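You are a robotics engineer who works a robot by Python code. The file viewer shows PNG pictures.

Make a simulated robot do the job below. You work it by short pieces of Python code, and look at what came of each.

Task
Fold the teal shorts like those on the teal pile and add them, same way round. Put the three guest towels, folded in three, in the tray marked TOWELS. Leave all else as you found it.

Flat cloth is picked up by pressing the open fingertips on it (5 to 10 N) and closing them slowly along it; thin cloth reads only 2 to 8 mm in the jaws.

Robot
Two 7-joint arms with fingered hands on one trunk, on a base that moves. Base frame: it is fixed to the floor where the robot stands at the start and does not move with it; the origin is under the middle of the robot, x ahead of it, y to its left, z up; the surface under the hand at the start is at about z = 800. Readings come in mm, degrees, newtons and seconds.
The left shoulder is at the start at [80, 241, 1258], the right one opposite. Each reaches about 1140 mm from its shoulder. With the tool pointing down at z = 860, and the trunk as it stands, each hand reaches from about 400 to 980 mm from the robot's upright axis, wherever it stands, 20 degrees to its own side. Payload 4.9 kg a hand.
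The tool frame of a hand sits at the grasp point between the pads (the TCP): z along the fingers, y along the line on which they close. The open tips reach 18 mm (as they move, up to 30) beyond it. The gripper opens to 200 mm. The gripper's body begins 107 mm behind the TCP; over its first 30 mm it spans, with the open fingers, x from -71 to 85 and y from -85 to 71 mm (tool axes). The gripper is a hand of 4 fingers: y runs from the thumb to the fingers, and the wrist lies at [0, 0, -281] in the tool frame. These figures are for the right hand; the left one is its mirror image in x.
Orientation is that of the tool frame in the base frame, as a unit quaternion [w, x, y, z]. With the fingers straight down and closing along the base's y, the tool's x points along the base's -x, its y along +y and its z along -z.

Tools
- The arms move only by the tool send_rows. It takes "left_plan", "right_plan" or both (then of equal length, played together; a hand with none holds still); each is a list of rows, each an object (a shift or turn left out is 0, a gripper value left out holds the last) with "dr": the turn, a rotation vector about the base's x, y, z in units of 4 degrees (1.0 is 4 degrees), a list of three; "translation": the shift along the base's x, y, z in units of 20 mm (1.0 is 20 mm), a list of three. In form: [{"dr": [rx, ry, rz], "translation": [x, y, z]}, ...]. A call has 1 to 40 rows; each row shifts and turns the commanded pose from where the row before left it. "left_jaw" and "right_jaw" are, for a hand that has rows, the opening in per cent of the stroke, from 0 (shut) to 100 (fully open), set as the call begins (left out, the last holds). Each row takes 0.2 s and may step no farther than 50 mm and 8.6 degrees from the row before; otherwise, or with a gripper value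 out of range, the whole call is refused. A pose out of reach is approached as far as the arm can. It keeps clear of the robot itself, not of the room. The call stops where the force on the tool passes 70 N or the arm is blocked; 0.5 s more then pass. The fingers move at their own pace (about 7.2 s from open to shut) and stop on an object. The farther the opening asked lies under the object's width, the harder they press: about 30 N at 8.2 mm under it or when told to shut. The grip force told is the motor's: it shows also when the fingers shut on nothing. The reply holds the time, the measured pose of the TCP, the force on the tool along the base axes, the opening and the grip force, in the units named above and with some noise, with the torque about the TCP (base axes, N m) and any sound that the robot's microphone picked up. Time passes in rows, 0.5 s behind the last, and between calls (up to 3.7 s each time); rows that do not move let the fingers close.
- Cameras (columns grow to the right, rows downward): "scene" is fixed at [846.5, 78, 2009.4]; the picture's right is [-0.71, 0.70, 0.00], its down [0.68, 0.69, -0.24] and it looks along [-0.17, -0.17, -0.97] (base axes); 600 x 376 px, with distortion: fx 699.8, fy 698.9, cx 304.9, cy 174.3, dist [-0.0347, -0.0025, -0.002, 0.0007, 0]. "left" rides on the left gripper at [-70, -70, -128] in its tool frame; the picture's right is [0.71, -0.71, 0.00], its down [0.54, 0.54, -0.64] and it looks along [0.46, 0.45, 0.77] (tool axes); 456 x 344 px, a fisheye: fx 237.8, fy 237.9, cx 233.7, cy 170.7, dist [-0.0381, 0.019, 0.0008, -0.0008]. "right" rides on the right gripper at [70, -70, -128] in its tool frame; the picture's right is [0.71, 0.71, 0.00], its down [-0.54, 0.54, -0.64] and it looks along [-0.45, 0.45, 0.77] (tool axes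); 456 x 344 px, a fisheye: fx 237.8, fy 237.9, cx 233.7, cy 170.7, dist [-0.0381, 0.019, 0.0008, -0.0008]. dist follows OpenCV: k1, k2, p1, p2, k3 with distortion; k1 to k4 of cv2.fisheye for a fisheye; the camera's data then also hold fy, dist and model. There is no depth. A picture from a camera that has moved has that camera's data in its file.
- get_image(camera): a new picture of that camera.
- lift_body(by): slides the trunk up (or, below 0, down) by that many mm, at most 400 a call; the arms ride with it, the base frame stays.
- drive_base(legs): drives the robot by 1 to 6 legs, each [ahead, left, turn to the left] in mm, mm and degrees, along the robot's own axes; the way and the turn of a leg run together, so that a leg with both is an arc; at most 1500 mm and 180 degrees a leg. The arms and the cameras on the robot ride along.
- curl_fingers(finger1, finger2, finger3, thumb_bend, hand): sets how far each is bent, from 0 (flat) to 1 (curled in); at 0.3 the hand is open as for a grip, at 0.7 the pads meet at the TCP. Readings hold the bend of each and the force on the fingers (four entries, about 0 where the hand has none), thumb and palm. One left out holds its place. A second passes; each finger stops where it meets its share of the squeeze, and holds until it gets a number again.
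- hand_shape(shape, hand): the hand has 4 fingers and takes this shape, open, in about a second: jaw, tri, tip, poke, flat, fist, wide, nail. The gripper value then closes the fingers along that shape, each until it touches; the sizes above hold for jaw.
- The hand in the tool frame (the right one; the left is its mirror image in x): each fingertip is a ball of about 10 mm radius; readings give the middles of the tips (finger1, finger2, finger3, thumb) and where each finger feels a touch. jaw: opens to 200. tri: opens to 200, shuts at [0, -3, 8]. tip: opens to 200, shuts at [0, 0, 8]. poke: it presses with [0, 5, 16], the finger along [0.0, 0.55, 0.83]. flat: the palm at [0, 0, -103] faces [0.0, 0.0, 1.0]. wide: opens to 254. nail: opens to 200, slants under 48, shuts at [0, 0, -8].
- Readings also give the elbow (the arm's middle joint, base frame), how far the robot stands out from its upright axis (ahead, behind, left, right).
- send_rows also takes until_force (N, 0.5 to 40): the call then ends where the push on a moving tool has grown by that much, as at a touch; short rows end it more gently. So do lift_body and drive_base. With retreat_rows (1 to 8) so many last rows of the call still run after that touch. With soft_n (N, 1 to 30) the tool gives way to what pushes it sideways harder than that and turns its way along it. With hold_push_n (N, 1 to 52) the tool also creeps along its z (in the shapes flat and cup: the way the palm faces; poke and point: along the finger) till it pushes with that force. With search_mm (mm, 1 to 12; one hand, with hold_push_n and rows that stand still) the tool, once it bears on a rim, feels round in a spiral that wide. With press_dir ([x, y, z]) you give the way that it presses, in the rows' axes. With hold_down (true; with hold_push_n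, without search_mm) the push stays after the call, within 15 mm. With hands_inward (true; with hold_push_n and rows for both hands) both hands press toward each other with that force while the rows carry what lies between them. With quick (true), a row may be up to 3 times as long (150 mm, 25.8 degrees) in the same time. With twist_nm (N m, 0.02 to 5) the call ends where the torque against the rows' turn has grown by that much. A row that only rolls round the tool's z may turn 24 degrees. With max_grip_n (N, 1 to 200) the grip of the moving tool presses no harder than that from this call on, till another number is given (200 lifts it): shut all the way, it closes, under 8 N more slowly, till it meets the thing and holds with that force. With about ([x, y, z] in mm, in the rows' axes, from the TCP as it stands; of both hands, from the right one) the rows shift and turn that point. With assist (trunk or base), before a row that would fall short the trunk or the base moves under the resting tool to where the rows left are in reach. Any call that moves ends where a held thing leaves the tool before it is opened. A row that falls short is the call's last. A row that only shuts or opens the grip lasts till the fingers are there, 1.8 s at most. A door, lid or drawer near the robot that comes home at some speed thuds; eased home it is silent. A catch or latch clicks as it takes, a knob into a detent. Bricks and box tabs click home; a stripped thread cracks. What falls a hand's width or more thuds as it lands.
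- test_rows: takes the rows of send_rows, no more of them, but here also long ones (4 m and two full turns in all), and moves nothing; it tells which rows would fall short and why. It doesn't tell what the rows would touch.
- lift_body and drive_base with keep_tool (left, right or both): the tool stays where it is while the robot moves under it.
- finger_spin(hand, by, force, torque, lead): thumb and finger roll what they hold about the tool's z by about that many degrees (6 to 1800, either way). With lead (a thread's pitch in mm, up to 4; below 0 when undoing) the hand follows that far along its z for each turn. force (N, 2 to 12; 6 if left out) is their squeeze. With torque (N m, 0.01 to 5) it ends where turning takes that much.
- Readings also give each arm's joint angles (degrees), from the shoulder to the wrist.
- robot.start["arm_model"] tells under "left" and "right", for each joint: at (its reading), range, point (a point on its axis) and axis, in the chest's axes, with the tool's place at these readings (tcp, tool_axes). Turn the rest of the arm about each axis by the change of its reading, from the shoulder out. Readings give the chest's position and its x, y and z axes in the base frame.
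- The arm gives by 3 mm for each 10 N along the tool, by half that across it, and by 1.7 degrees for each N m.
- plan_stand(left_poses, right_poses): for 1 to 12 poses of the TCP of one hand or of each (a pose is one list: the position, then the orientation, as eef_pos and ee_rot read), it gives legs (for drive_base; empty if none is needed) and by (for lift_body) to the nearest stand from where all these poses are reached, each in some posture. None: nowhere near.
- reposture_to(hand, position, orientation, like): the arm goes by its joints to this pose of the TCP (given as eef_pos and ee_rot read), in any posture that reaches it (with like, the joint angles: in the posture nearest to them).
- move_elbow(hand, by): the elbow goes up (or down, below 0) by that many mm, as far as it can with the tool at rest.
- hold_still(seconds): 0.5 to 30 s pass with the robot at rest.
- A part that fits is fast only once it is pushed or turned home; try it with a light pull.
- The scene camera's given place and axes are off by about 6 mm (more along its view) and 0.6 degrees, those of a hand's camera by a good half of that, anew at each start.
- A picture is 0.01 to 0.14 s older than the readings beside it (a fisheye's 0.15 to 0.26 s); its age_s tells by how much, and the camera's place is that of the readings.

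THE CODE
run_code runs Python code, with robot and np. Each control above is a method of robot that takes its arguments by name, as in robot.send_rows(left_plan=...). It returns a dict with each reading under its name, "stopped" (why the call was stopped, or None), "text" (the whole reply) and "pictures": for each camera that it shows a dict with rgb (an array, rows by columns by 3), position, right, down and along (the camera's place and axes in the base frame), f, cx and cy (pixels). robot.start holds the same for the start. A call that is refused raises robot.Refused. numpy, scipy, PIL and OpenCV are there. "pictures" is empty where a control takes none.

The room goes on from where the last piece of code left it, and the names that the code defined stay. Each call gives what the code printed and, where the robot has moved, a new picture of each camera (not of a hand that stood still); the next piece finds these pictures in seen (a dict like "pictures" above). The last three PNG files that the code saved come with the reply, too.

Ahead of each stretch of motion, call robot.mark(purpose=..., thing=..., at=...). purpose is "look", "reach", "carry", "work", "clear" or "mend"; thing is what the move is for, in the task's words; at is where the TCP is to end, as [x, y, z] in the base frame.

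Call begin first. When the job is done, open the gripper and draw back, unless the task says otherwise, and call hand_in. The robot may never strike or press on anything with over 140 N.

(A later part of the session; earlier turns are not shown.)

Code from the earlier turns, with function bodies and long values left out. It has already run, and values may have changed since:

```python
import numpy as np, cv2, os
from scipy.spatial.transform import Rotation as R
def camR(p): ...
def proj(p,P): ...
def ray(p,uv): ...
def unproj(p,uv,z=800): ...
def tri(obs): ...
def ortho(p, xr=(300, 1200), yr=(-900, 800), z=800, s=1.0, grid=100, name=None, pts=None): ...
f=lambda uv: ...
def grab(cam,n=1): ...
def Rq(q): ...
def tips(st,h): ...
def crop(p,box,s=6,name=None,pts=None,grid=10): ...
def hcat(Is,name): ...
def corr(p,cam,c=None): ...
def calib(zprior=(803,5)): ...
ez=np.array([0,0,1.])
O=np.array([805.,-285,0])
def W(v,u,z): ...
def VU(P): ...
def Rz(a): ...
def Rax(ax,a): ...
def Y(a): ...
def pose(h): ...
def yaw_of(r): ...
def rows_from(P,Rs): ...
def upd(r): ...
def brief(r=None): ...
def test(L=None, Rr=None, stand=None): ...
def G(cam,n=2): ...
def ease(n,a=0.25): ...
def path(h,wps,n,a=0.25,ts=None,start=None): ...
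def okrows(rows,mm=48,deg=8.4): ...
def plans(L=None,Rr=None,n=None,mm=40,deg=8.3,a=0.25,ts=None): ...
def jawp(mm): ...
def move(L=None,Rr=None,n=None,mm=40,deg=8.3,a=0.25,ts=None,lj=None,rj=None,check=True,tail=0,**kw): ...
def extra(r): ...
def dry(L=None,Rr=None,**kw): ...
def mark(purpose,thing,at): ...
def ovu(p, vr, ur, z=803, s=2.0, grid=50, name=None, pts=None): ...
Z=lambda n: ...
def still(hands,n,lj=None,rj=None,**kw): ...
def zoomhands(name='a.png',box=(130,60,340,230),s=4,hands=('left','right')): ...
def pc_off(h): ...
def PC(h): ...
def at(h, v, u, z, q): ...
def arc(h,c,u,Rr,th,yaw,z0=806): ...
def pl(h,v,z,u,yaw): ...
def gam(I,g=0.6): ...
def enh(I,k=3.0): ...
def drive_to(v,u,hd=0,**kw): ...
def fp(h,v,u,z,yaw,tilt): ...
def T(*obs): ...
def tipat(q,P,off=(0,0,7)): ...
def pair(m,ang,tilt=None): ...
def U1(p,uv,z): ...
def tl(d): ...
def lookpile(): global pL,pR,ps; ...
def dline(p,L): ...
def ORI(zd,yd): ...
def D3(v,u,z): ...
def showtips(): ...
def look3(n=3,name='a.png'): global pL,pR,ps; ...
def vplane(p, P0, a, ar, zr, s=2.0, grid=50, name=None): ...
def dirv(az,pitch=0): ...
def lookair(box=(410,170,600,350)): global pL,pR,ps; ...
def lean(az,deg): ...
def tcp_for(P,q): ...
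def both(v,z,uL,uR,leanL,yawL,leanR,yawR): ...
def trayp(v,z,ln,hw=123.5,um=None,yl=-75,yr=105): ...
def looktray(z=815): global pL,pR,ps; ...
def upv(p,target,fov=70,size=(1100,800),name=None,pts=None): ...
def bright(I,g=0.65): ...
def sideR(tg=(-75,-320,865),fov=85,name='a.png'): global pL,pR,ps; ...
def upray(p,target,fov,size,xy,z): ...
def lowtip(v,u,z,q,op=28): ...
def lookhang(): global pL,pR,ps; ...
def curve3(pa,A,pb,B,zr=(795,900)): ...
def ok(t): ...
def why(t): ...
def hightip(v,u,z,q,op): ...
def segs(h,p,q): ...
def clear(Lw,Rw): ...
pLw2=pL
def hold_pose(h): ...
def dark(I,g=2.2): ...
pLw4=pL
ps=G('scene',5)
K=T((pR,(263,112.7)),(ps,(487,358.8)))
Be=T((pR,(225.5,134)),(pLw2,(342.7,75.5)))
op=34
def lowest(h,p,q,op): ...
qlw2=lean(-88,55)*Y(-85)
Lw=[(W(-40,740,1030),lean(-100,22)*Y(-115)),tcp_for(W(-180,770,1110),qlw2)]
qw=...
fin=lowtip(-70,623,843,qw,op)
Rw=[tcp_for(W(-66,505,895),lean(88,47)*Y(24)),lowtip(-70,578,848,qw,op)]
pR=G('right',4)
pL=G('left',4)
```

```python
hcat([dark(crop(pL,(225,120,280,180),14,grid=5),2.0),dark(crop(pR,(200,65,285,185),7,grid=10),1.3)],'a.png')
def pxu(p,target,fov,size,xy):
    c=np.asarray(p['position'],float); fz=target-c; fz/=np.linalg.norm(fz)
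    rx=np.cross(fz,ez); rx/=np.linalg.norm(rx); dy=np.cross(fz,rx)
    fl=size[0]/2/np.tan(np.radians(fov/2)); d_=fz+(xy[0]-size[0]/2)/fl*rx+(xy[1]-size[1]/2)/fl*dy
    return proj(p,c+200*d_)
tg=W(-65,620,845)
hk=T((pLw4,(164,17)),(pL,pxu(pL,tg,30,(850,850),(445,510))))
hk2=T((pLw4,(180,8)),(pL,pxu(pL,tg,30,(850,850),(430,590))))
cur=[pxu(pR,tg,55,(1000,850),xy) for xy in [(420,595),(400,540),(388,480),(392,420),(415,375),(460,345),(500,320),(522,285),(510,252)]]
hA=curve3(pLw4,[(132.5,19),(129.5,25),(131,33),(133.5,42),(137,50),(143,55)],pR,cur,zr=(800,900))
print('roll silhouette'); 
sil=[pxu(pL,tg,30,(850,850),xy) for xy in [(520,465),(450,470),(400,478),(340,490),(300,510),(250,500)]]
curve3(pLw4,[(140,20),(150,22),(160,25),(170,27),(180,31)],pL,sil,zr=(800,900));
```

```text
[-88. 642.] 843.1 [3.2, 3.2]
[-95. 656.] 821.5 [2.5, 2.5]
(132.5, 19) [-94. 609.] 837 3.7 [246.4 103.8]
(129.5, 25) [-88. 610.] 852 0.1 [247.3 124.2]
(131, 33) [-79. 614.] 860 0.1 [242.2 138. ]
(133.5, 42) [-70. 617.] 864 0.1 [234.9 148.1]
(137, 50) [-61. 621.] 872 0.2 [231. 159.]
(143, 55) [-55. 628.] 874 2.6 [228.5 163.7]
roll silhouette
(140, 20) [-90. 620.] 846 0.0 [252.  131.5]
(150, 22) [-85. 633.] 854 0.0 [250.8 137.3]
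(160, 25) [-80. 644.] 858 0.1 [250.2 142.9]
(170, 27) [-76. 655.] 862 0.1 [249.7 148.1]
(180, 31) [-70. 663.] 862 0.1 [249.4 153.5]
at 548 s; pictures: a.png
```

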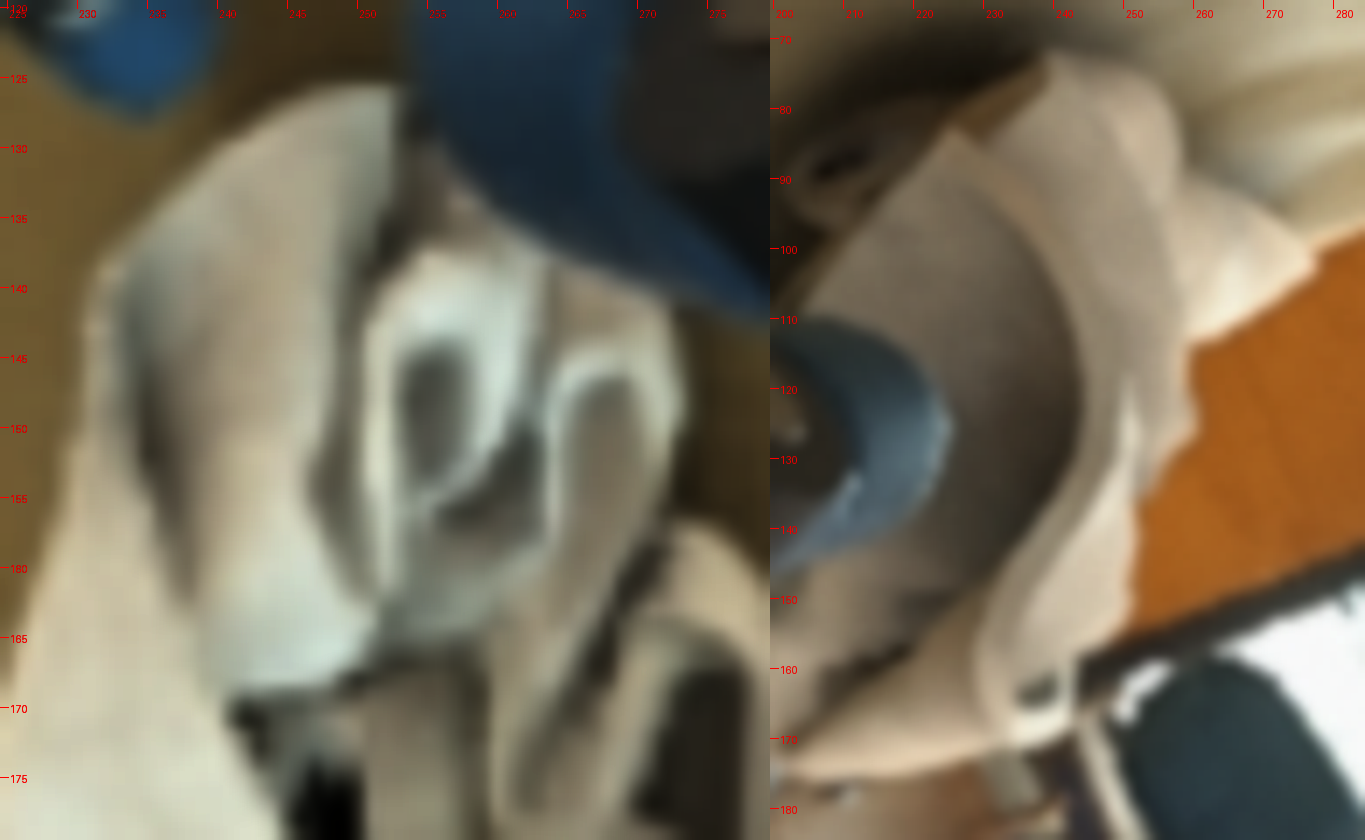

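```python
fin=lowtip(-71,624,843,qw,op)
move(Rr=[lowtip(-71,605,844,qw,op),fin],mm=12)
p0,q0=pose('right')
move(Rr=[(p0+D3(1,-2,-4),q0)],n=6,rj=0,tail=3,a=0.05)
showtips()
pR=G('right',4); pL=G('left',4)
hcat([dark(upv(pR,W(-72,630,850),55,(1000,850)),1.4),dark(upv(pL,W(-65,630,850),30,(850,850)),1.8)],'a.png')
```

```text
rows 5
t=549.3 stopped=None base=[77.2, 81.6, 4.2] chest=[83.5, 88.6, 1427.6]
 left: p=[ 556.3  472.4 1114.8] vu=[-180.  777.] yaw=-84.0 z=[ 0.1  -0.81 -0.58] F=[-0.2, 0.6, -0.8] open=42.9 grip=0.0 ff=[0.0, 0.0, 0.0, 0.0, 0.0, 0.0] J=[95.0, 72.4, -96.6, 112.2, 123.8, -73.3, 10.8]
 right: p=[669.  337.2 869. ] vu=[-80. 632.] yaw=32.7 z=[-0.05  0.83 -0.56] F=[-1.0, -0.4, 0.3] open=34.0 grip=0.1 ff=[0.0, 0.1, 0.0, 0.0, 0.1, 0.0] J=[28.3, 29.6, -75.4, 85.2, 72.0, -54.4, -73.6]
  > right joints allow a turn about the tool's z of: [250.0, -100.0]
rows 9
t=552.8 stopped=None base=[77.2, 81.5, 4.2] chest=[83.4, 88.5, 1427.6]
 left: p=[ 556.3  472.5 1114.8] vu=[-180.  777.] yaw=-84.0 z=[ 0.1  -0.81 -0.58] F=[-0.1, 0.6, -1.0] open=42.9 grip=0.1 ff=[0.1, 0.1, 0.0, 0.0, 0.0, 0.1] J=[95.0, 72.4, -96.6, 112.2, 123.8, -73.3, 10.8]
 right: p=[670.1 336.1 864.9] vu=[-79. 631.] yaw=32.7 z=[-0.05  0.83 -0.56] F=[-1.8, 0.0, 0.3] open=0.0 grip=29.8 ff=[0.0, 0.0, 0.1, 0.0, 0.0, 0.1] J=[28.2, 29.5, -75.3, 84.5, 72.4, -54.2, -74.4]
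  > right joints allow a turn about the tool's z of: [250.0, -100.0]
left [([-182.0, 703.0], 1241), ([-148.0, 769.0], 1111), ([-178.0, 872.0], 1004), ([-211.0, 769.0], 1110)]
right [([-190.0, 620.0], 832), ([-82.0, 649.0], 871), ([43.0, 649.0], 897), ([-77.0, 636.0], 855)]
at 553 s; pictures: scene, right, a.png
```

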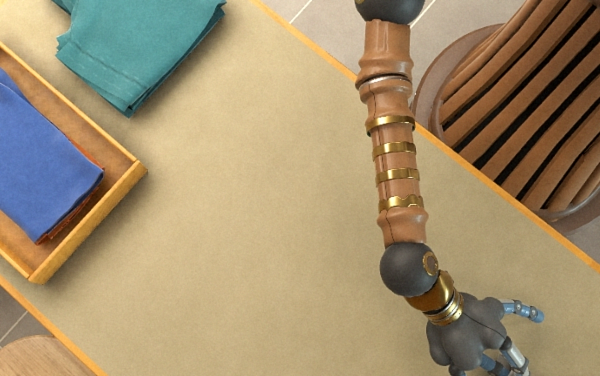

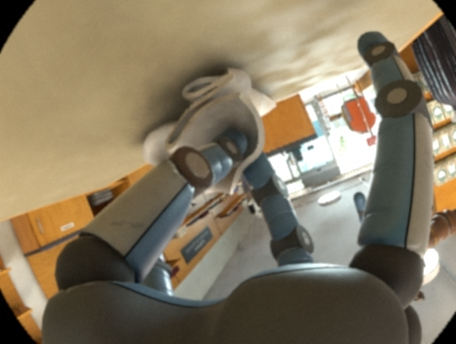

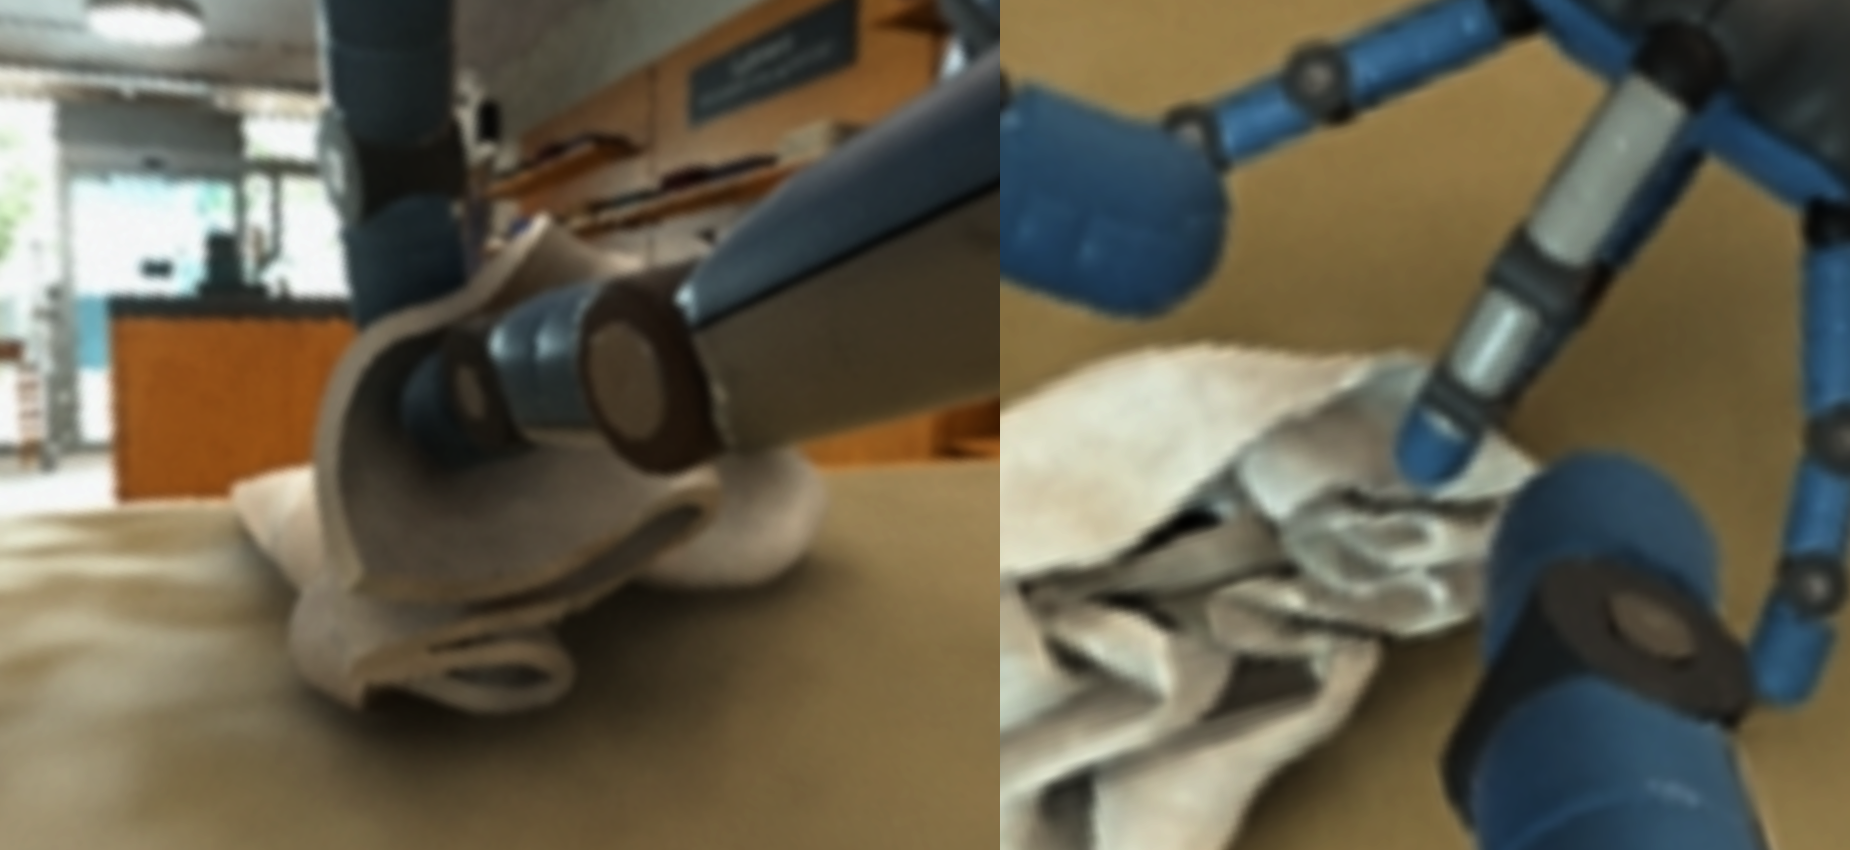

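```python
t1=at('right',-80,628,930,lean(88,47)*Y(22)); t2=at('right',-85,560,1110,lean(75,28)*Y(15))
mark('carry','white guest towel',t2[0])
move(Rr=[t1,t2],mm=26)
pR=G('right',2); pL=G('left',2); ps=G('scene',1)
hcat([dark(upv(pR,PC('right')-[0,0,80],85,(850,900)),1.3),dark(upv(pL,W(-70,600,960),75,(900,900)),1.5)],'a.png')
```

```text
rows 13
t=556.4 stopped=None base=[77.2, 81.6, 4.2] chest=[84.0, 88.4, 1427.3]
 left: p=[ 556.3  472.5 1114.8] vu=[-180.  777.] yaw=-84.0 z=[ 0.1  -0.81 -0.58] F=[-0.2, 0.4, -0.7] open=42.9 grip=0.0 ff=[0.0, 0.0, 0.0, 0.0, 0.1, 0.0] J=[95.0, 72.4, -96.6, 112.2, 123.8, -73.3, 10.8]
 right: p=[ 671.9  255.  1116.3] vu=[-84. 550.] yaw=17.9 z=[ 0.08  0.46 -0.88] F=[-1.0, 0.1, -0.2] open=0.0 grip=30.1 ff=[0.1, 0.0, 0.0, 0.0, 0.0, 0.0] J=[23.4, 54.6, -69.3, 113.1, 61.3, -91.3, -25.5]
  > right joints allow a turn about the tool's z of: [220.0, -160.0]
at 559 s; pictures: scene, right, a.png
```

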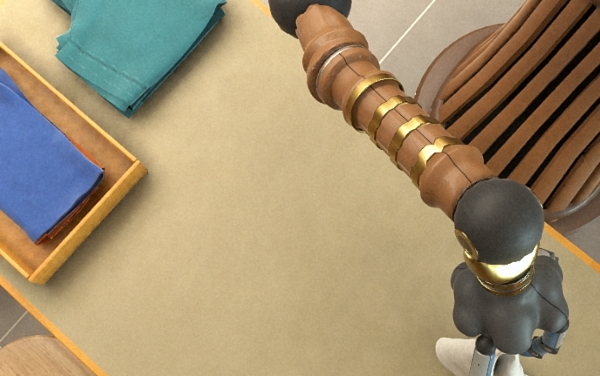

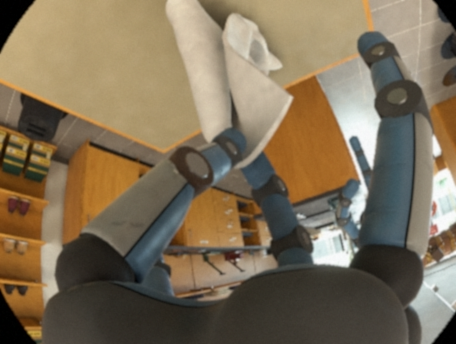

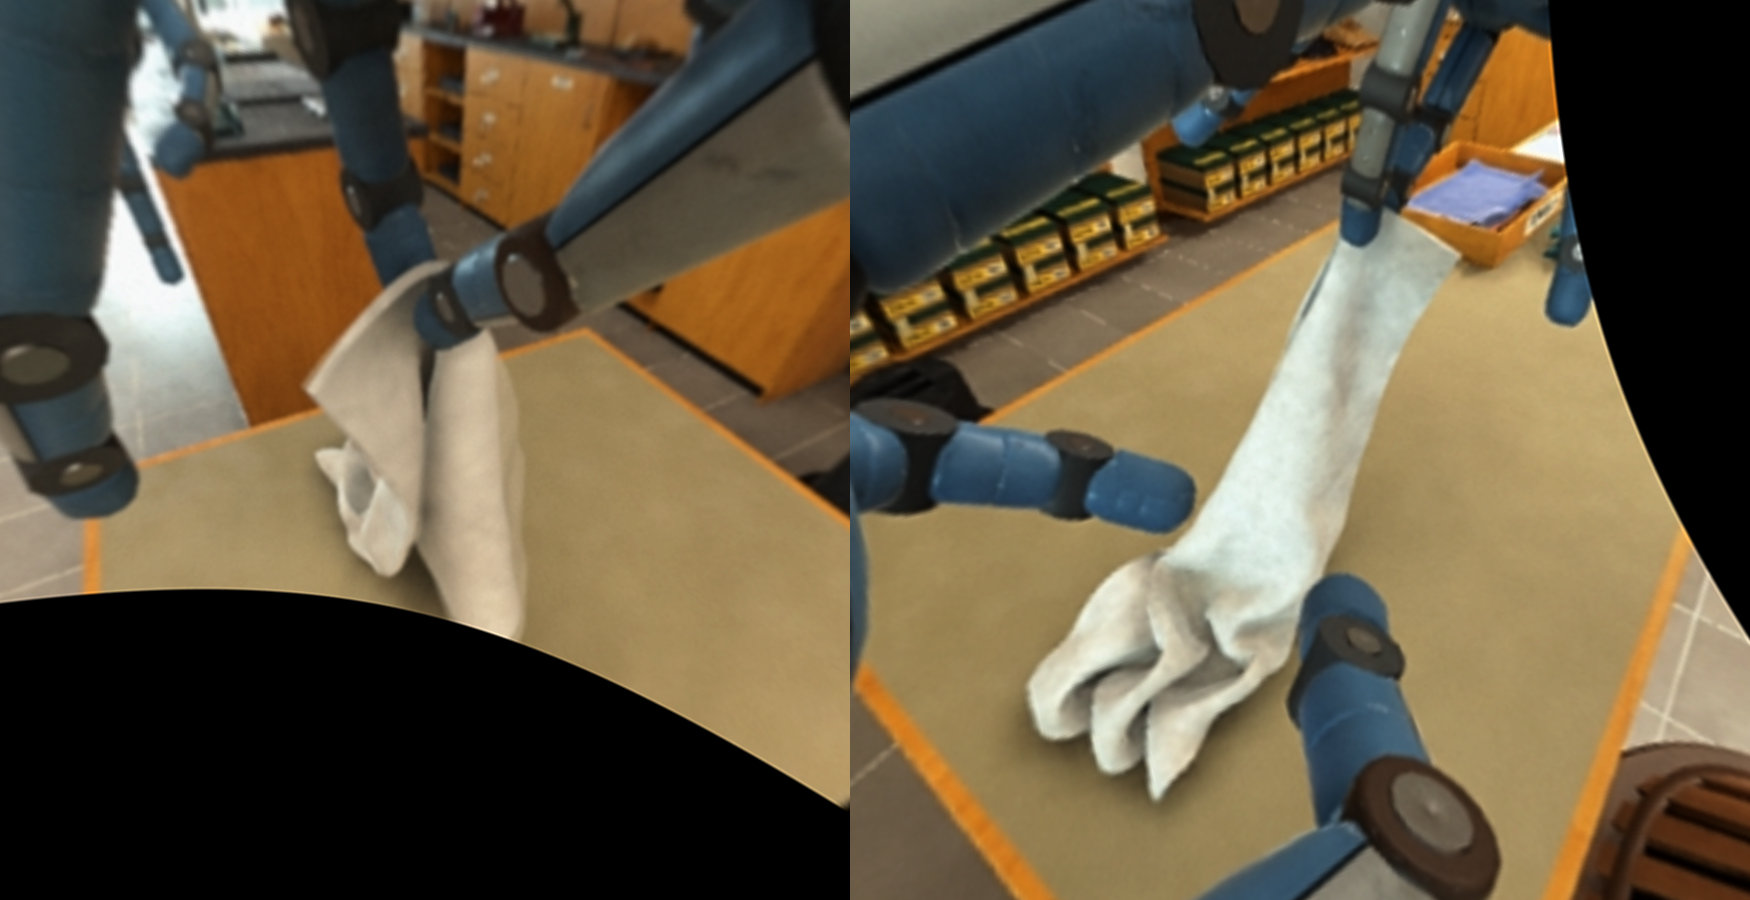

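```python
t1=at('right',-100,500,1260,lean(55,26)*Y(12)); t2=at('right',-130,410,1400,lean(30,24)*Y(10))
mark('carry','white guest towel',t2[0])
move(Rr=[t1,t2],mm=26,tail=5)
pR=G('right',1); pL=G('left',1); ps=G('scene',1)
A=PC('right')
hcat([dark(crop(ps,(370,150,600,376),4,grid=10),1.5),dark(upv(pL,A-[0,0,330],80,(800,930)),1.5)],'a.png')
dark(crop(pR,(140,0,330,200),5,grid=10),1.3).save('b.png')
```

```text
rows 21
t=563.6 stopped=None base=[77.2, 81.5, 4.2] chest=[83.7, 87.6, 1427.5]
 left: p=[ 556.2  472.4 1114.9] vu=[-180.  777.] yaw=-84.0 z=[ 0.1  -0.81 -0.58] F=[-1.7, 1.9, 0.5] open=42.9 grip=0.0 ff=[0.0, 0.0, 0.0, 0.0, 0.0, 0.1] J=[95.0, 72.4, -96.6, 112.1, 123.8, -73.4, 10.7]
 right: p=[ 635.3  104.  1409.8] vu=[-134.  403.] yaw=12.0 z=[ 0.33  0.23 -0.91] F=[-0.1, -0.1, -0.6] open=0.0 grip=29.6 ff=[0.1, 0.1, 0.1, 0.0, 0.0, 0.0] J=[36.8, 99.9, -60.0, 125.4, 94.4, -96.2, -5.0]
  > right joints allow a turn about the tool's z of: [180.0, -160.0]
at 565 s; pictures: scene, right, a.png, b.png
```

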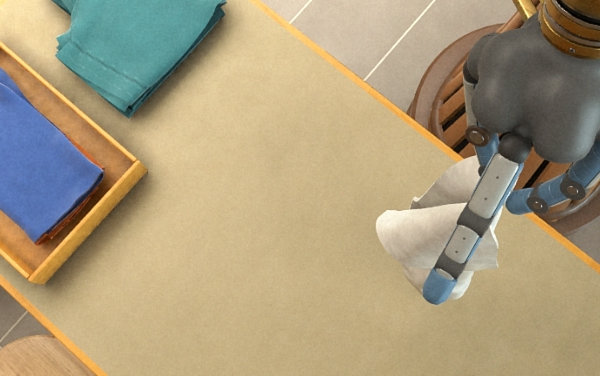

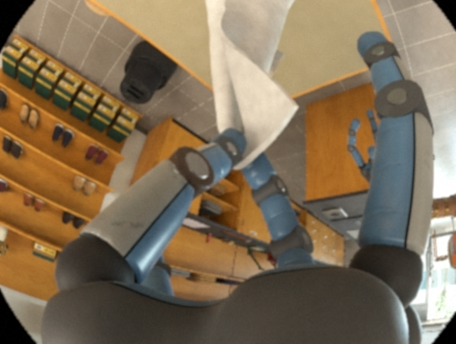

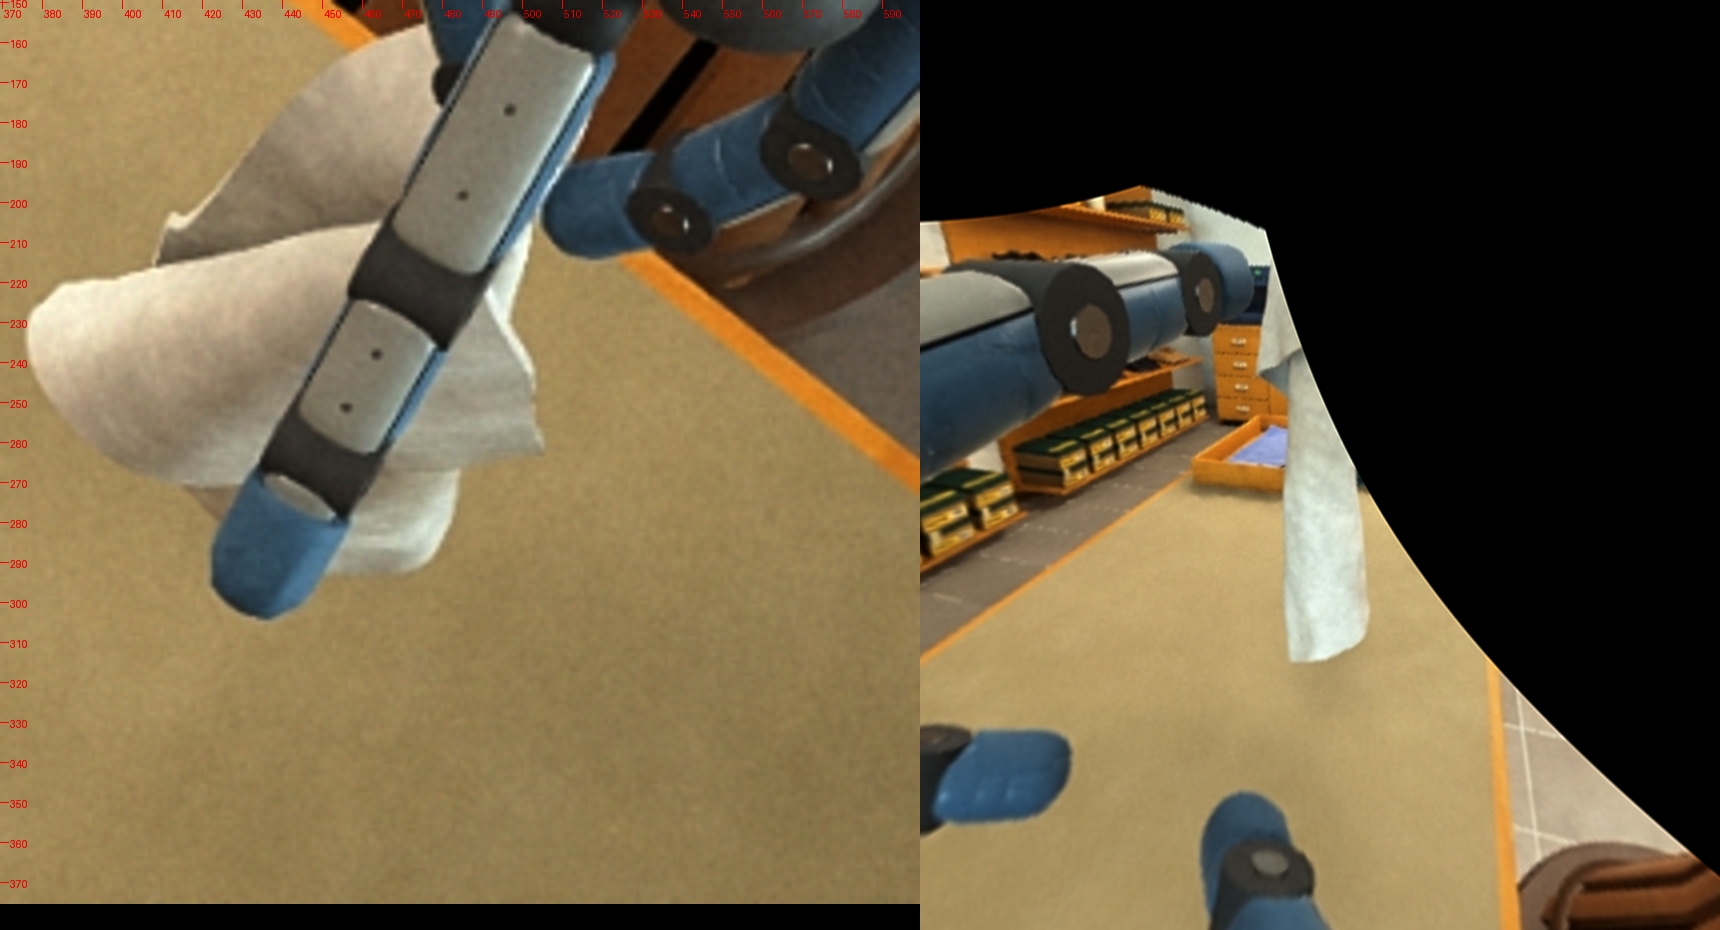

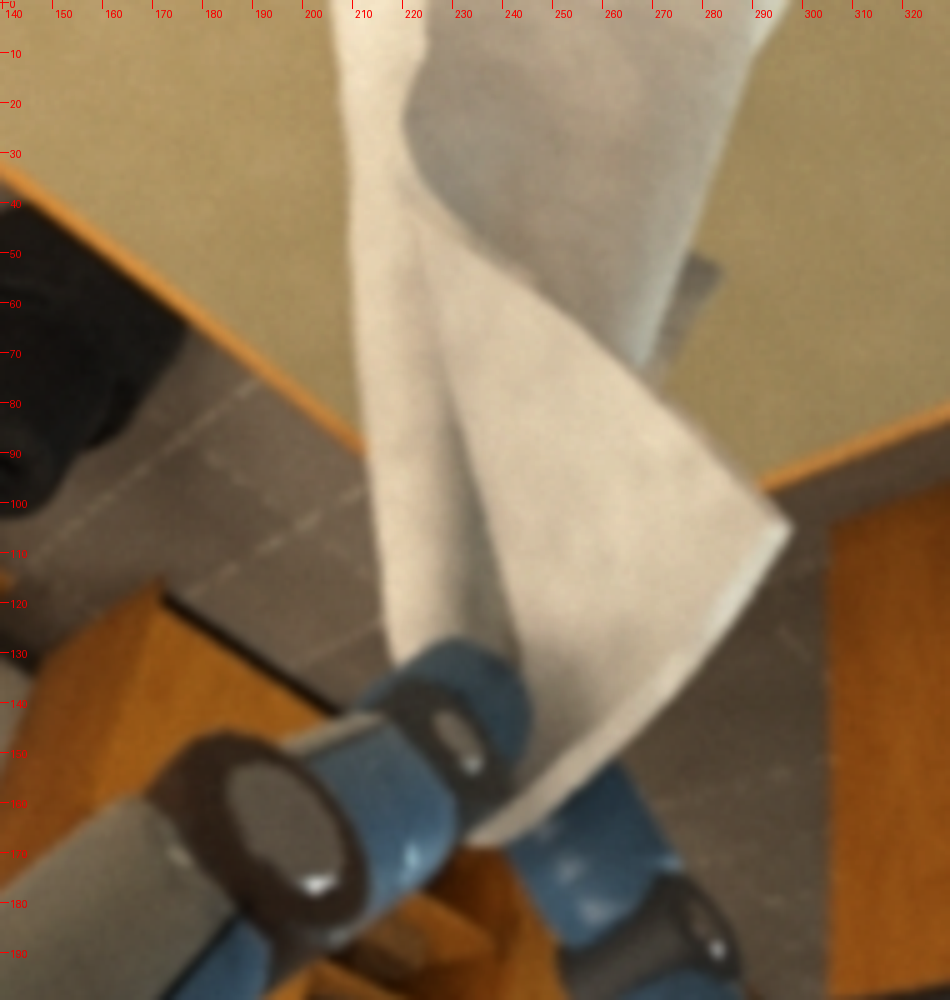

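```python
pR=G('right',1); pL=G('left',1); ps=G('scene',1)
hcat([dark(crop(ps,(440,200,530,300),9,grid=10),1.8),dark(crop(pL,(95,0,215,80),8,grid=10),1.5)],'a.png')
dark(crop(pR,(250,30,310,100),9,grid=10),1.3).save('b.png')
```

```text
at 568 s; pictures: a.png, b.png
```

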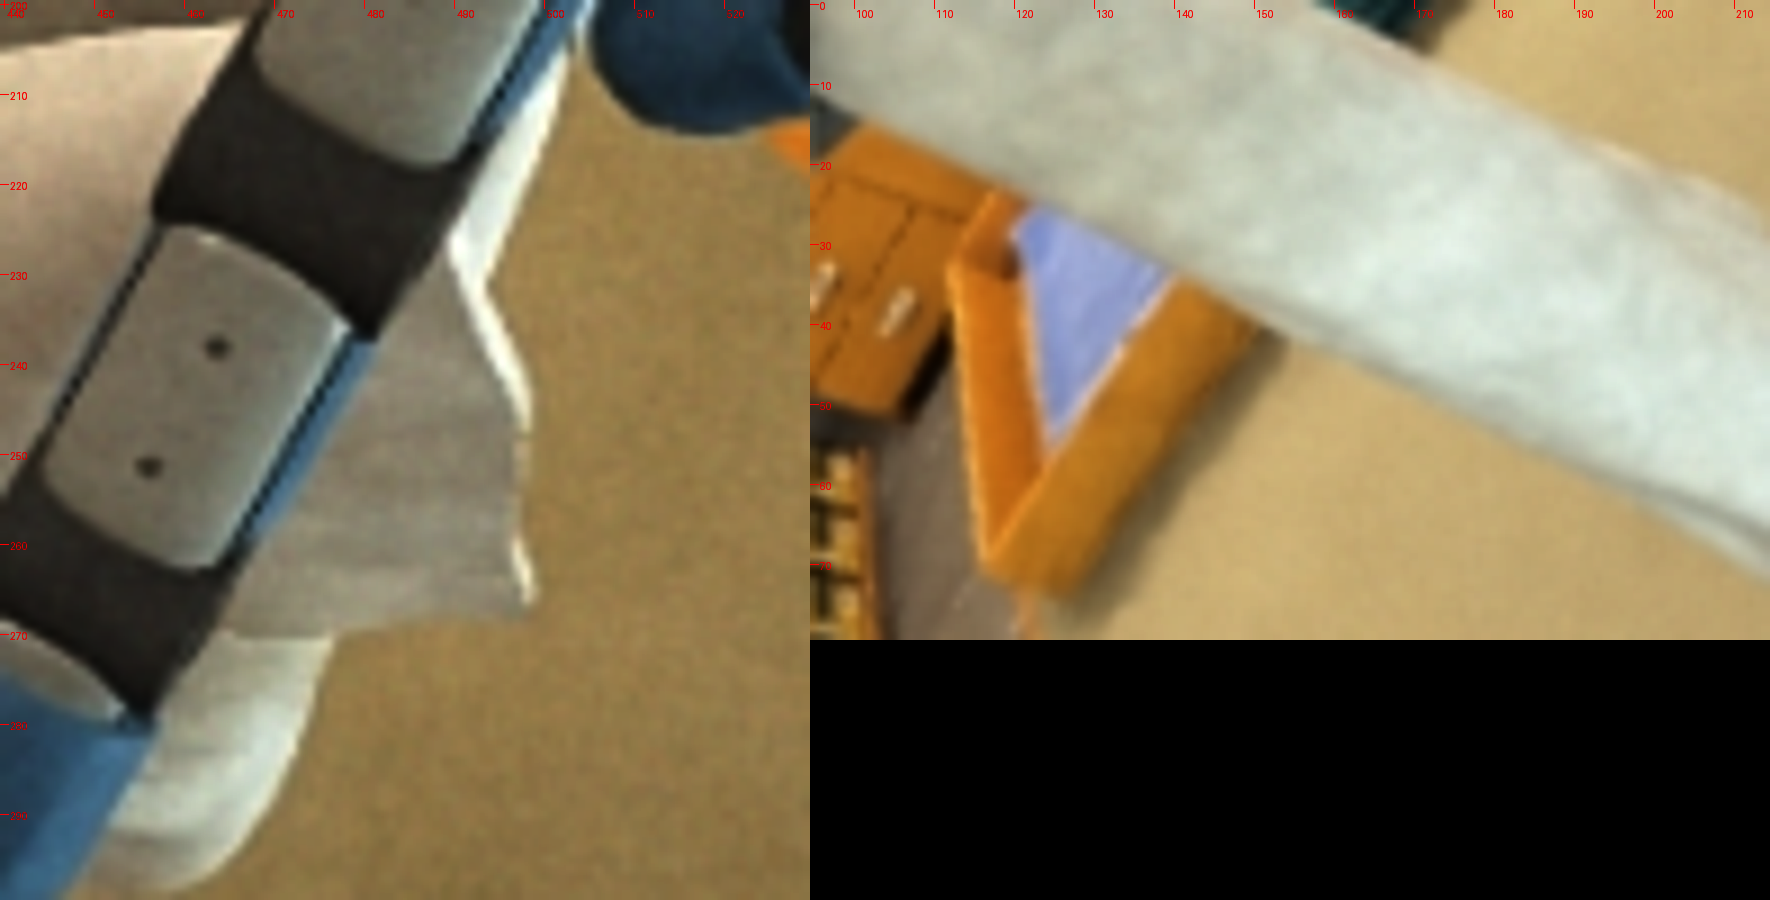

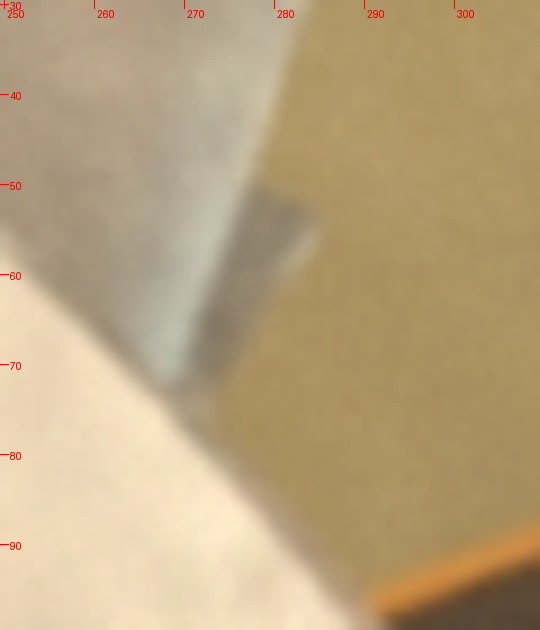

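```python
N=T((ps,(499,267)),(pR,(285.5,54)))
print(np.linalg.norm(N-PC('right')),proj(pL,N))
ed=curve3(pR,[(283,57),(280,61),(276,67),(273,73)],ps,[(499,267),(497,259),(497.5,252),(498.5,245),(494,235),(490,226),(496,215),(502,205)],zr=(1100,1400))
for z in (1215,1200,1185,1170): print(z,[VU(U1(ps,uv,z)).round().tolist() for uv in [(499,267),(485,268),(470,270),(440,271),(400,267),(378,240)]])
for z in (1000,900): print('lobe',z,[VU(U1(ps,uv,z)).round().tolist() for uv in [(477,270),(472,285),(460,298)]])
dark(crop(pL,(40,0,140,60),12,grid=10,pts=[proj(pL,N)]),1.4).save('a.png')
Kc=T((pR,(297.5,105)),(pR,(297.5,105))) if False else None
print([ (VU(U1(pR,(297.5,105),z)).round().tolist(),z,round(np.linalg.norm(U1(pR,(297.5,105),z)-PC('right')))) for z in (1400,1390,1380,1370,1360)])
```

```text
[-126.  473.] 1192.9 [0.2, 0.2]
217.131710572281 [91.24461254  4.17024853]
(283, 57) [-134.  454.] 1231 0.0 [498.3 246.8]
(280, 61) [-133.  448.] 1246 0.0 [497.4 242.5]
(276, 67) [-131.  444.] 1261 0.0 [496.5 240.5]
(273, 73) [-127.  443.] 1272 0.1 [496.5 240.6]
1215 [[-121.0, 470.0], [-109.0, 458.0], [-97.0, 447.0], [-74.0, 421.0], [-48.0, 383.0], [-56.0, 345.0]]
1200 [[-124.0, 472.0], [-113.0, 460.0], [-100.0, 448.0], [-77.0, 422.0], [-51.0, 384.0], [-59.0, 344.0]]
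1185 [[-128.0, 474.0], [-116.0, 462.0], [-103.0, 450.0], [-80.0, 423.0], [-53.0, 384.0], [-61.0, 344.0]]
1170 [[-132.0, 476.0], [-120.0, 464.0], [-106.0, 452.0], [-82.0, 425.0], [-55.0, 385.0], [-64.0, 344.0]]
lobe 1000 [[-150.0, 478.0], [-128.0, 486.0], [-102.0, 484.0]]
lobe 900 [[-172.0, 490.0], [-148.0, 498.0], [-120.0, 496.0]]
[([-188.0, 387.0], 1400, 62), ([-183.0, 396.0], 1390, 56), ([-178.0, 405.0], 1380, 52), ([-173.0, 414.0], 1370, 53), ([-168.0, 423.0], 1360, 57)]
at 568 s; pictures: a.png
```

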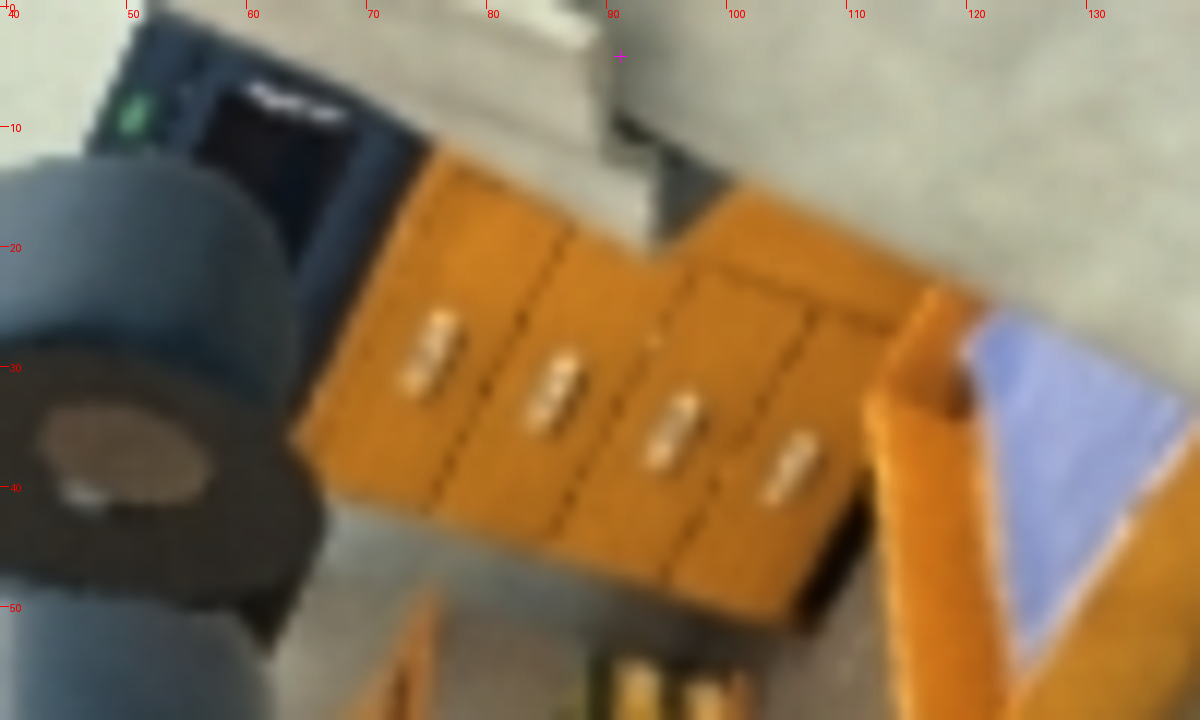

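```python
qN=lean(-50,80)*Y(-50)
pre=tcp_for(W(-172,522,1222),qN)
Lw=[tcp_for(W(-190,640,1175),lean(-68,68)*Y(-68)),pre]
print(why(test(L=Lw+[tcp_for(W(-112,448,1211),qN)])))
mark('reach','white guest towel',W(-113,449,1211))
move(L=Lw,mm=28,lj=32,tail=1)
pR=G('right',1); pL=G('left',1); ps=G('scene',1)
hcat([dark(crop(ps,(440,200,600,376),5,grid=10),1.6),dark(upv(pL,W(-115,455,1205),60,(900,880)),1.6)],'a.png')
hcat([dark(crop(pL,(140,40,290,170),7,grid=10),1.6),dark(crop(pR,(250,0,340,110),8,grid=10),1.3)],'b.png')
```

```text
row 2: joint 4 at its end ; short by 33.0 mm and 6.0 degrees; another po
TEST: left hand would fall short: row 11, 12, 13 (row 11: joint 4 at its end (1 is at the shoulder); short by 15.0 mm and 3.0 degrees; the last pose is in reach with the trunk moved by 50.0 mm; with assist the robot looks for a place from which the rows are in reach)
left fingertips at the last pose, as now bent (base frame): [[580.0, 207.0, 1369.0], [610.0, 241.0, 1224.0], [564.0, 261.0, 1082.0], [564.0, 197.0, 1219.0]]
Traceback (most recent call last):
  File "code174", line 6, in <module>
    move(L=Lw,mm=28,lj=32,tail=1)
    ~~~~^^^^^^^^^^^^^^^^^^^^^^^^^
  File "code8", line 35, in move
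    if 'fall short' in t: print('TEST:',t); raise RuntimeError('would fall short')
                                            ^^^^^^^^^^^^^^^^^^^^^^^^^^^^^^^^^^^^^^
RuntimeError: would fall short
at 568 s; pictures: scene
```

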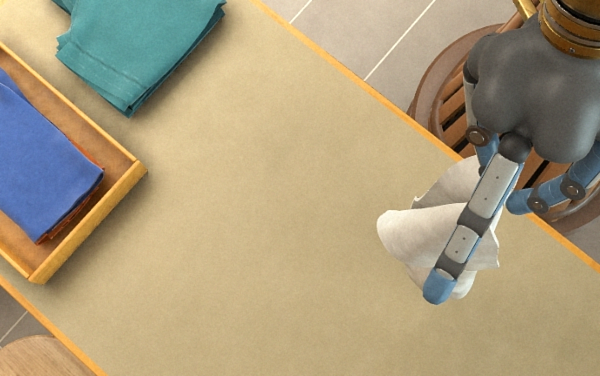

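```python
PR0=np.r_[VU(PC('right')),PC('right')[2]]; print(PR0)
tR=at('right',-20,320,1400,lean(25,24)*Y(5))
qN=lean(-54,80)*Y(-54)
pre=tcp_for(W(-56,440,1222),qN)
Lw=[tcp_for(W(-120,610,1175),lean(-70,68)*Y(-70)),pre]
print(why(test(L=Lw+[tcp_for(W(2,360,1211),qN)],Rr=[tR,tR,tR])))
mark('reach','white guest towel',W(2,360,1211))
move(L=Lw,Rr=[tR],mm=24,lj=32,tail=4)
pR=G('right',1); pL=G('left',1); ps=G('scene',1)
hcat([dark(crop(ps,(260,200,480,376),4,grid=10),1.6),dark(upv(pL,W(0,365,1205),60,(900,880)),1.6)],'a.png')
```

```text
[-130.49076906  409.57135256 1400.57512157]
ok
rows 24
t=573.3 stopped=None base=[77.2, 81.5, 4.2] chest=[84.8, 85.7, 1426.9]
 left: p=[ 704.5  153.7 1223.6] vu=[-61. 446.] yaw=-49.8 z=[ 0.65 -0.74 -0.17] F=[-2.6, -0.2, -0.7] open=30.7 grip=0.1 ff=[0.0, 0.0, 0.0, 0.0, 0.0, 0.0] J=[72.9, 49.6, -97.0, 134.8, 47.9, -33.0, 91.5]
 right: p=[ 752.1   24.7 1409.9] vu=[-25. 313.] yaw=6.9 z=[ 0.36  0.2  -0.91] F=[0.2, -0.6, -1.6] open=0.0 grip=29.9 ff=[0.0, 0.0, 0.0, 0.1, 0.0, 0.0] J=[43.2, 96.8, -61.9, 113.8, 90.0, -95.9, -19.3]
  > left joints allow a turn about the tool's z of: [360.0, -110.0]
  > right joints allow a turn about the tool's z of: [190.0, -150.0]
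at 574 s; pictures: scene, right, left, a.png
```

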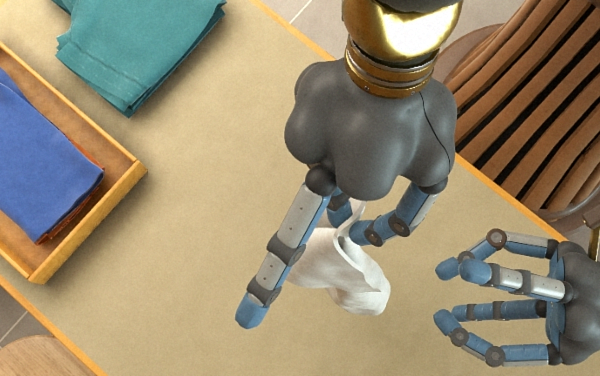

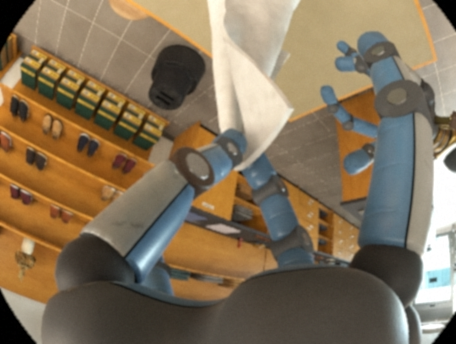

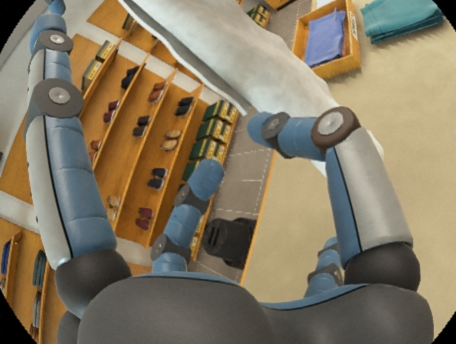

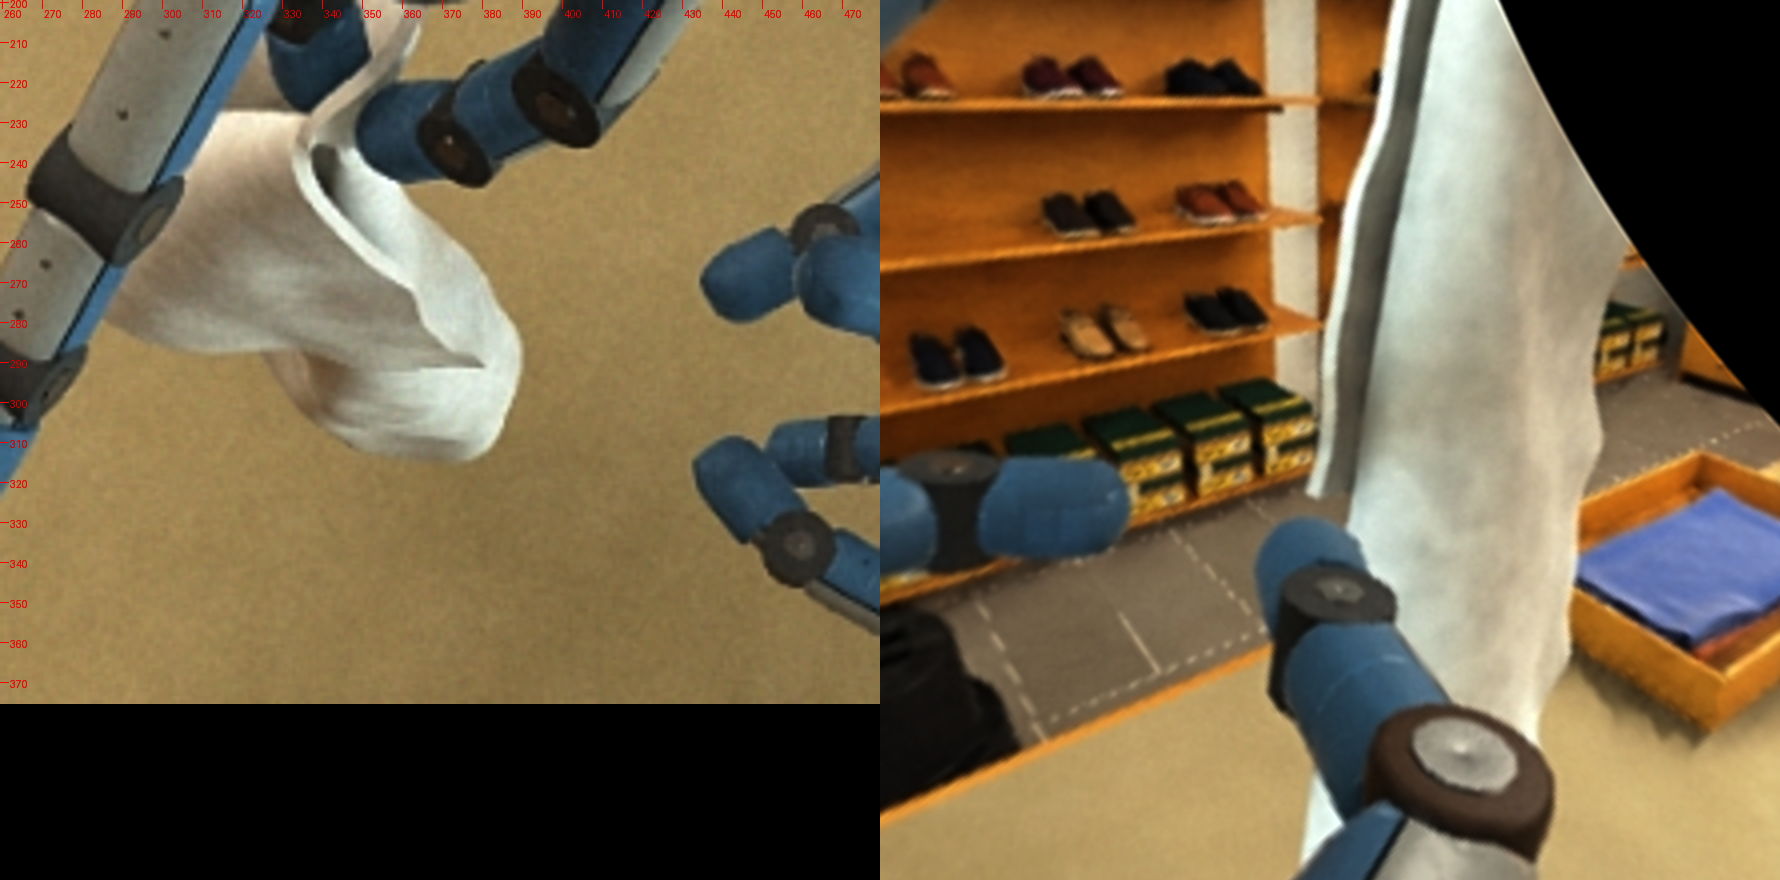

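```python
pR=G('right',1); pL=G('left',1); ps=G('scene',1)
hcat([dark(crop(ps,(310,225,410,325),8,grid=10),2.2),dark(crop(pL,(165,45,275,135),9,grid=10),1.8)],'a.png')
dark(crop(pR,(250,20,320,100),9,grid=10),1.6).save('b.png')
```

```text
at 574 s; pictures: a.png, b.png
```

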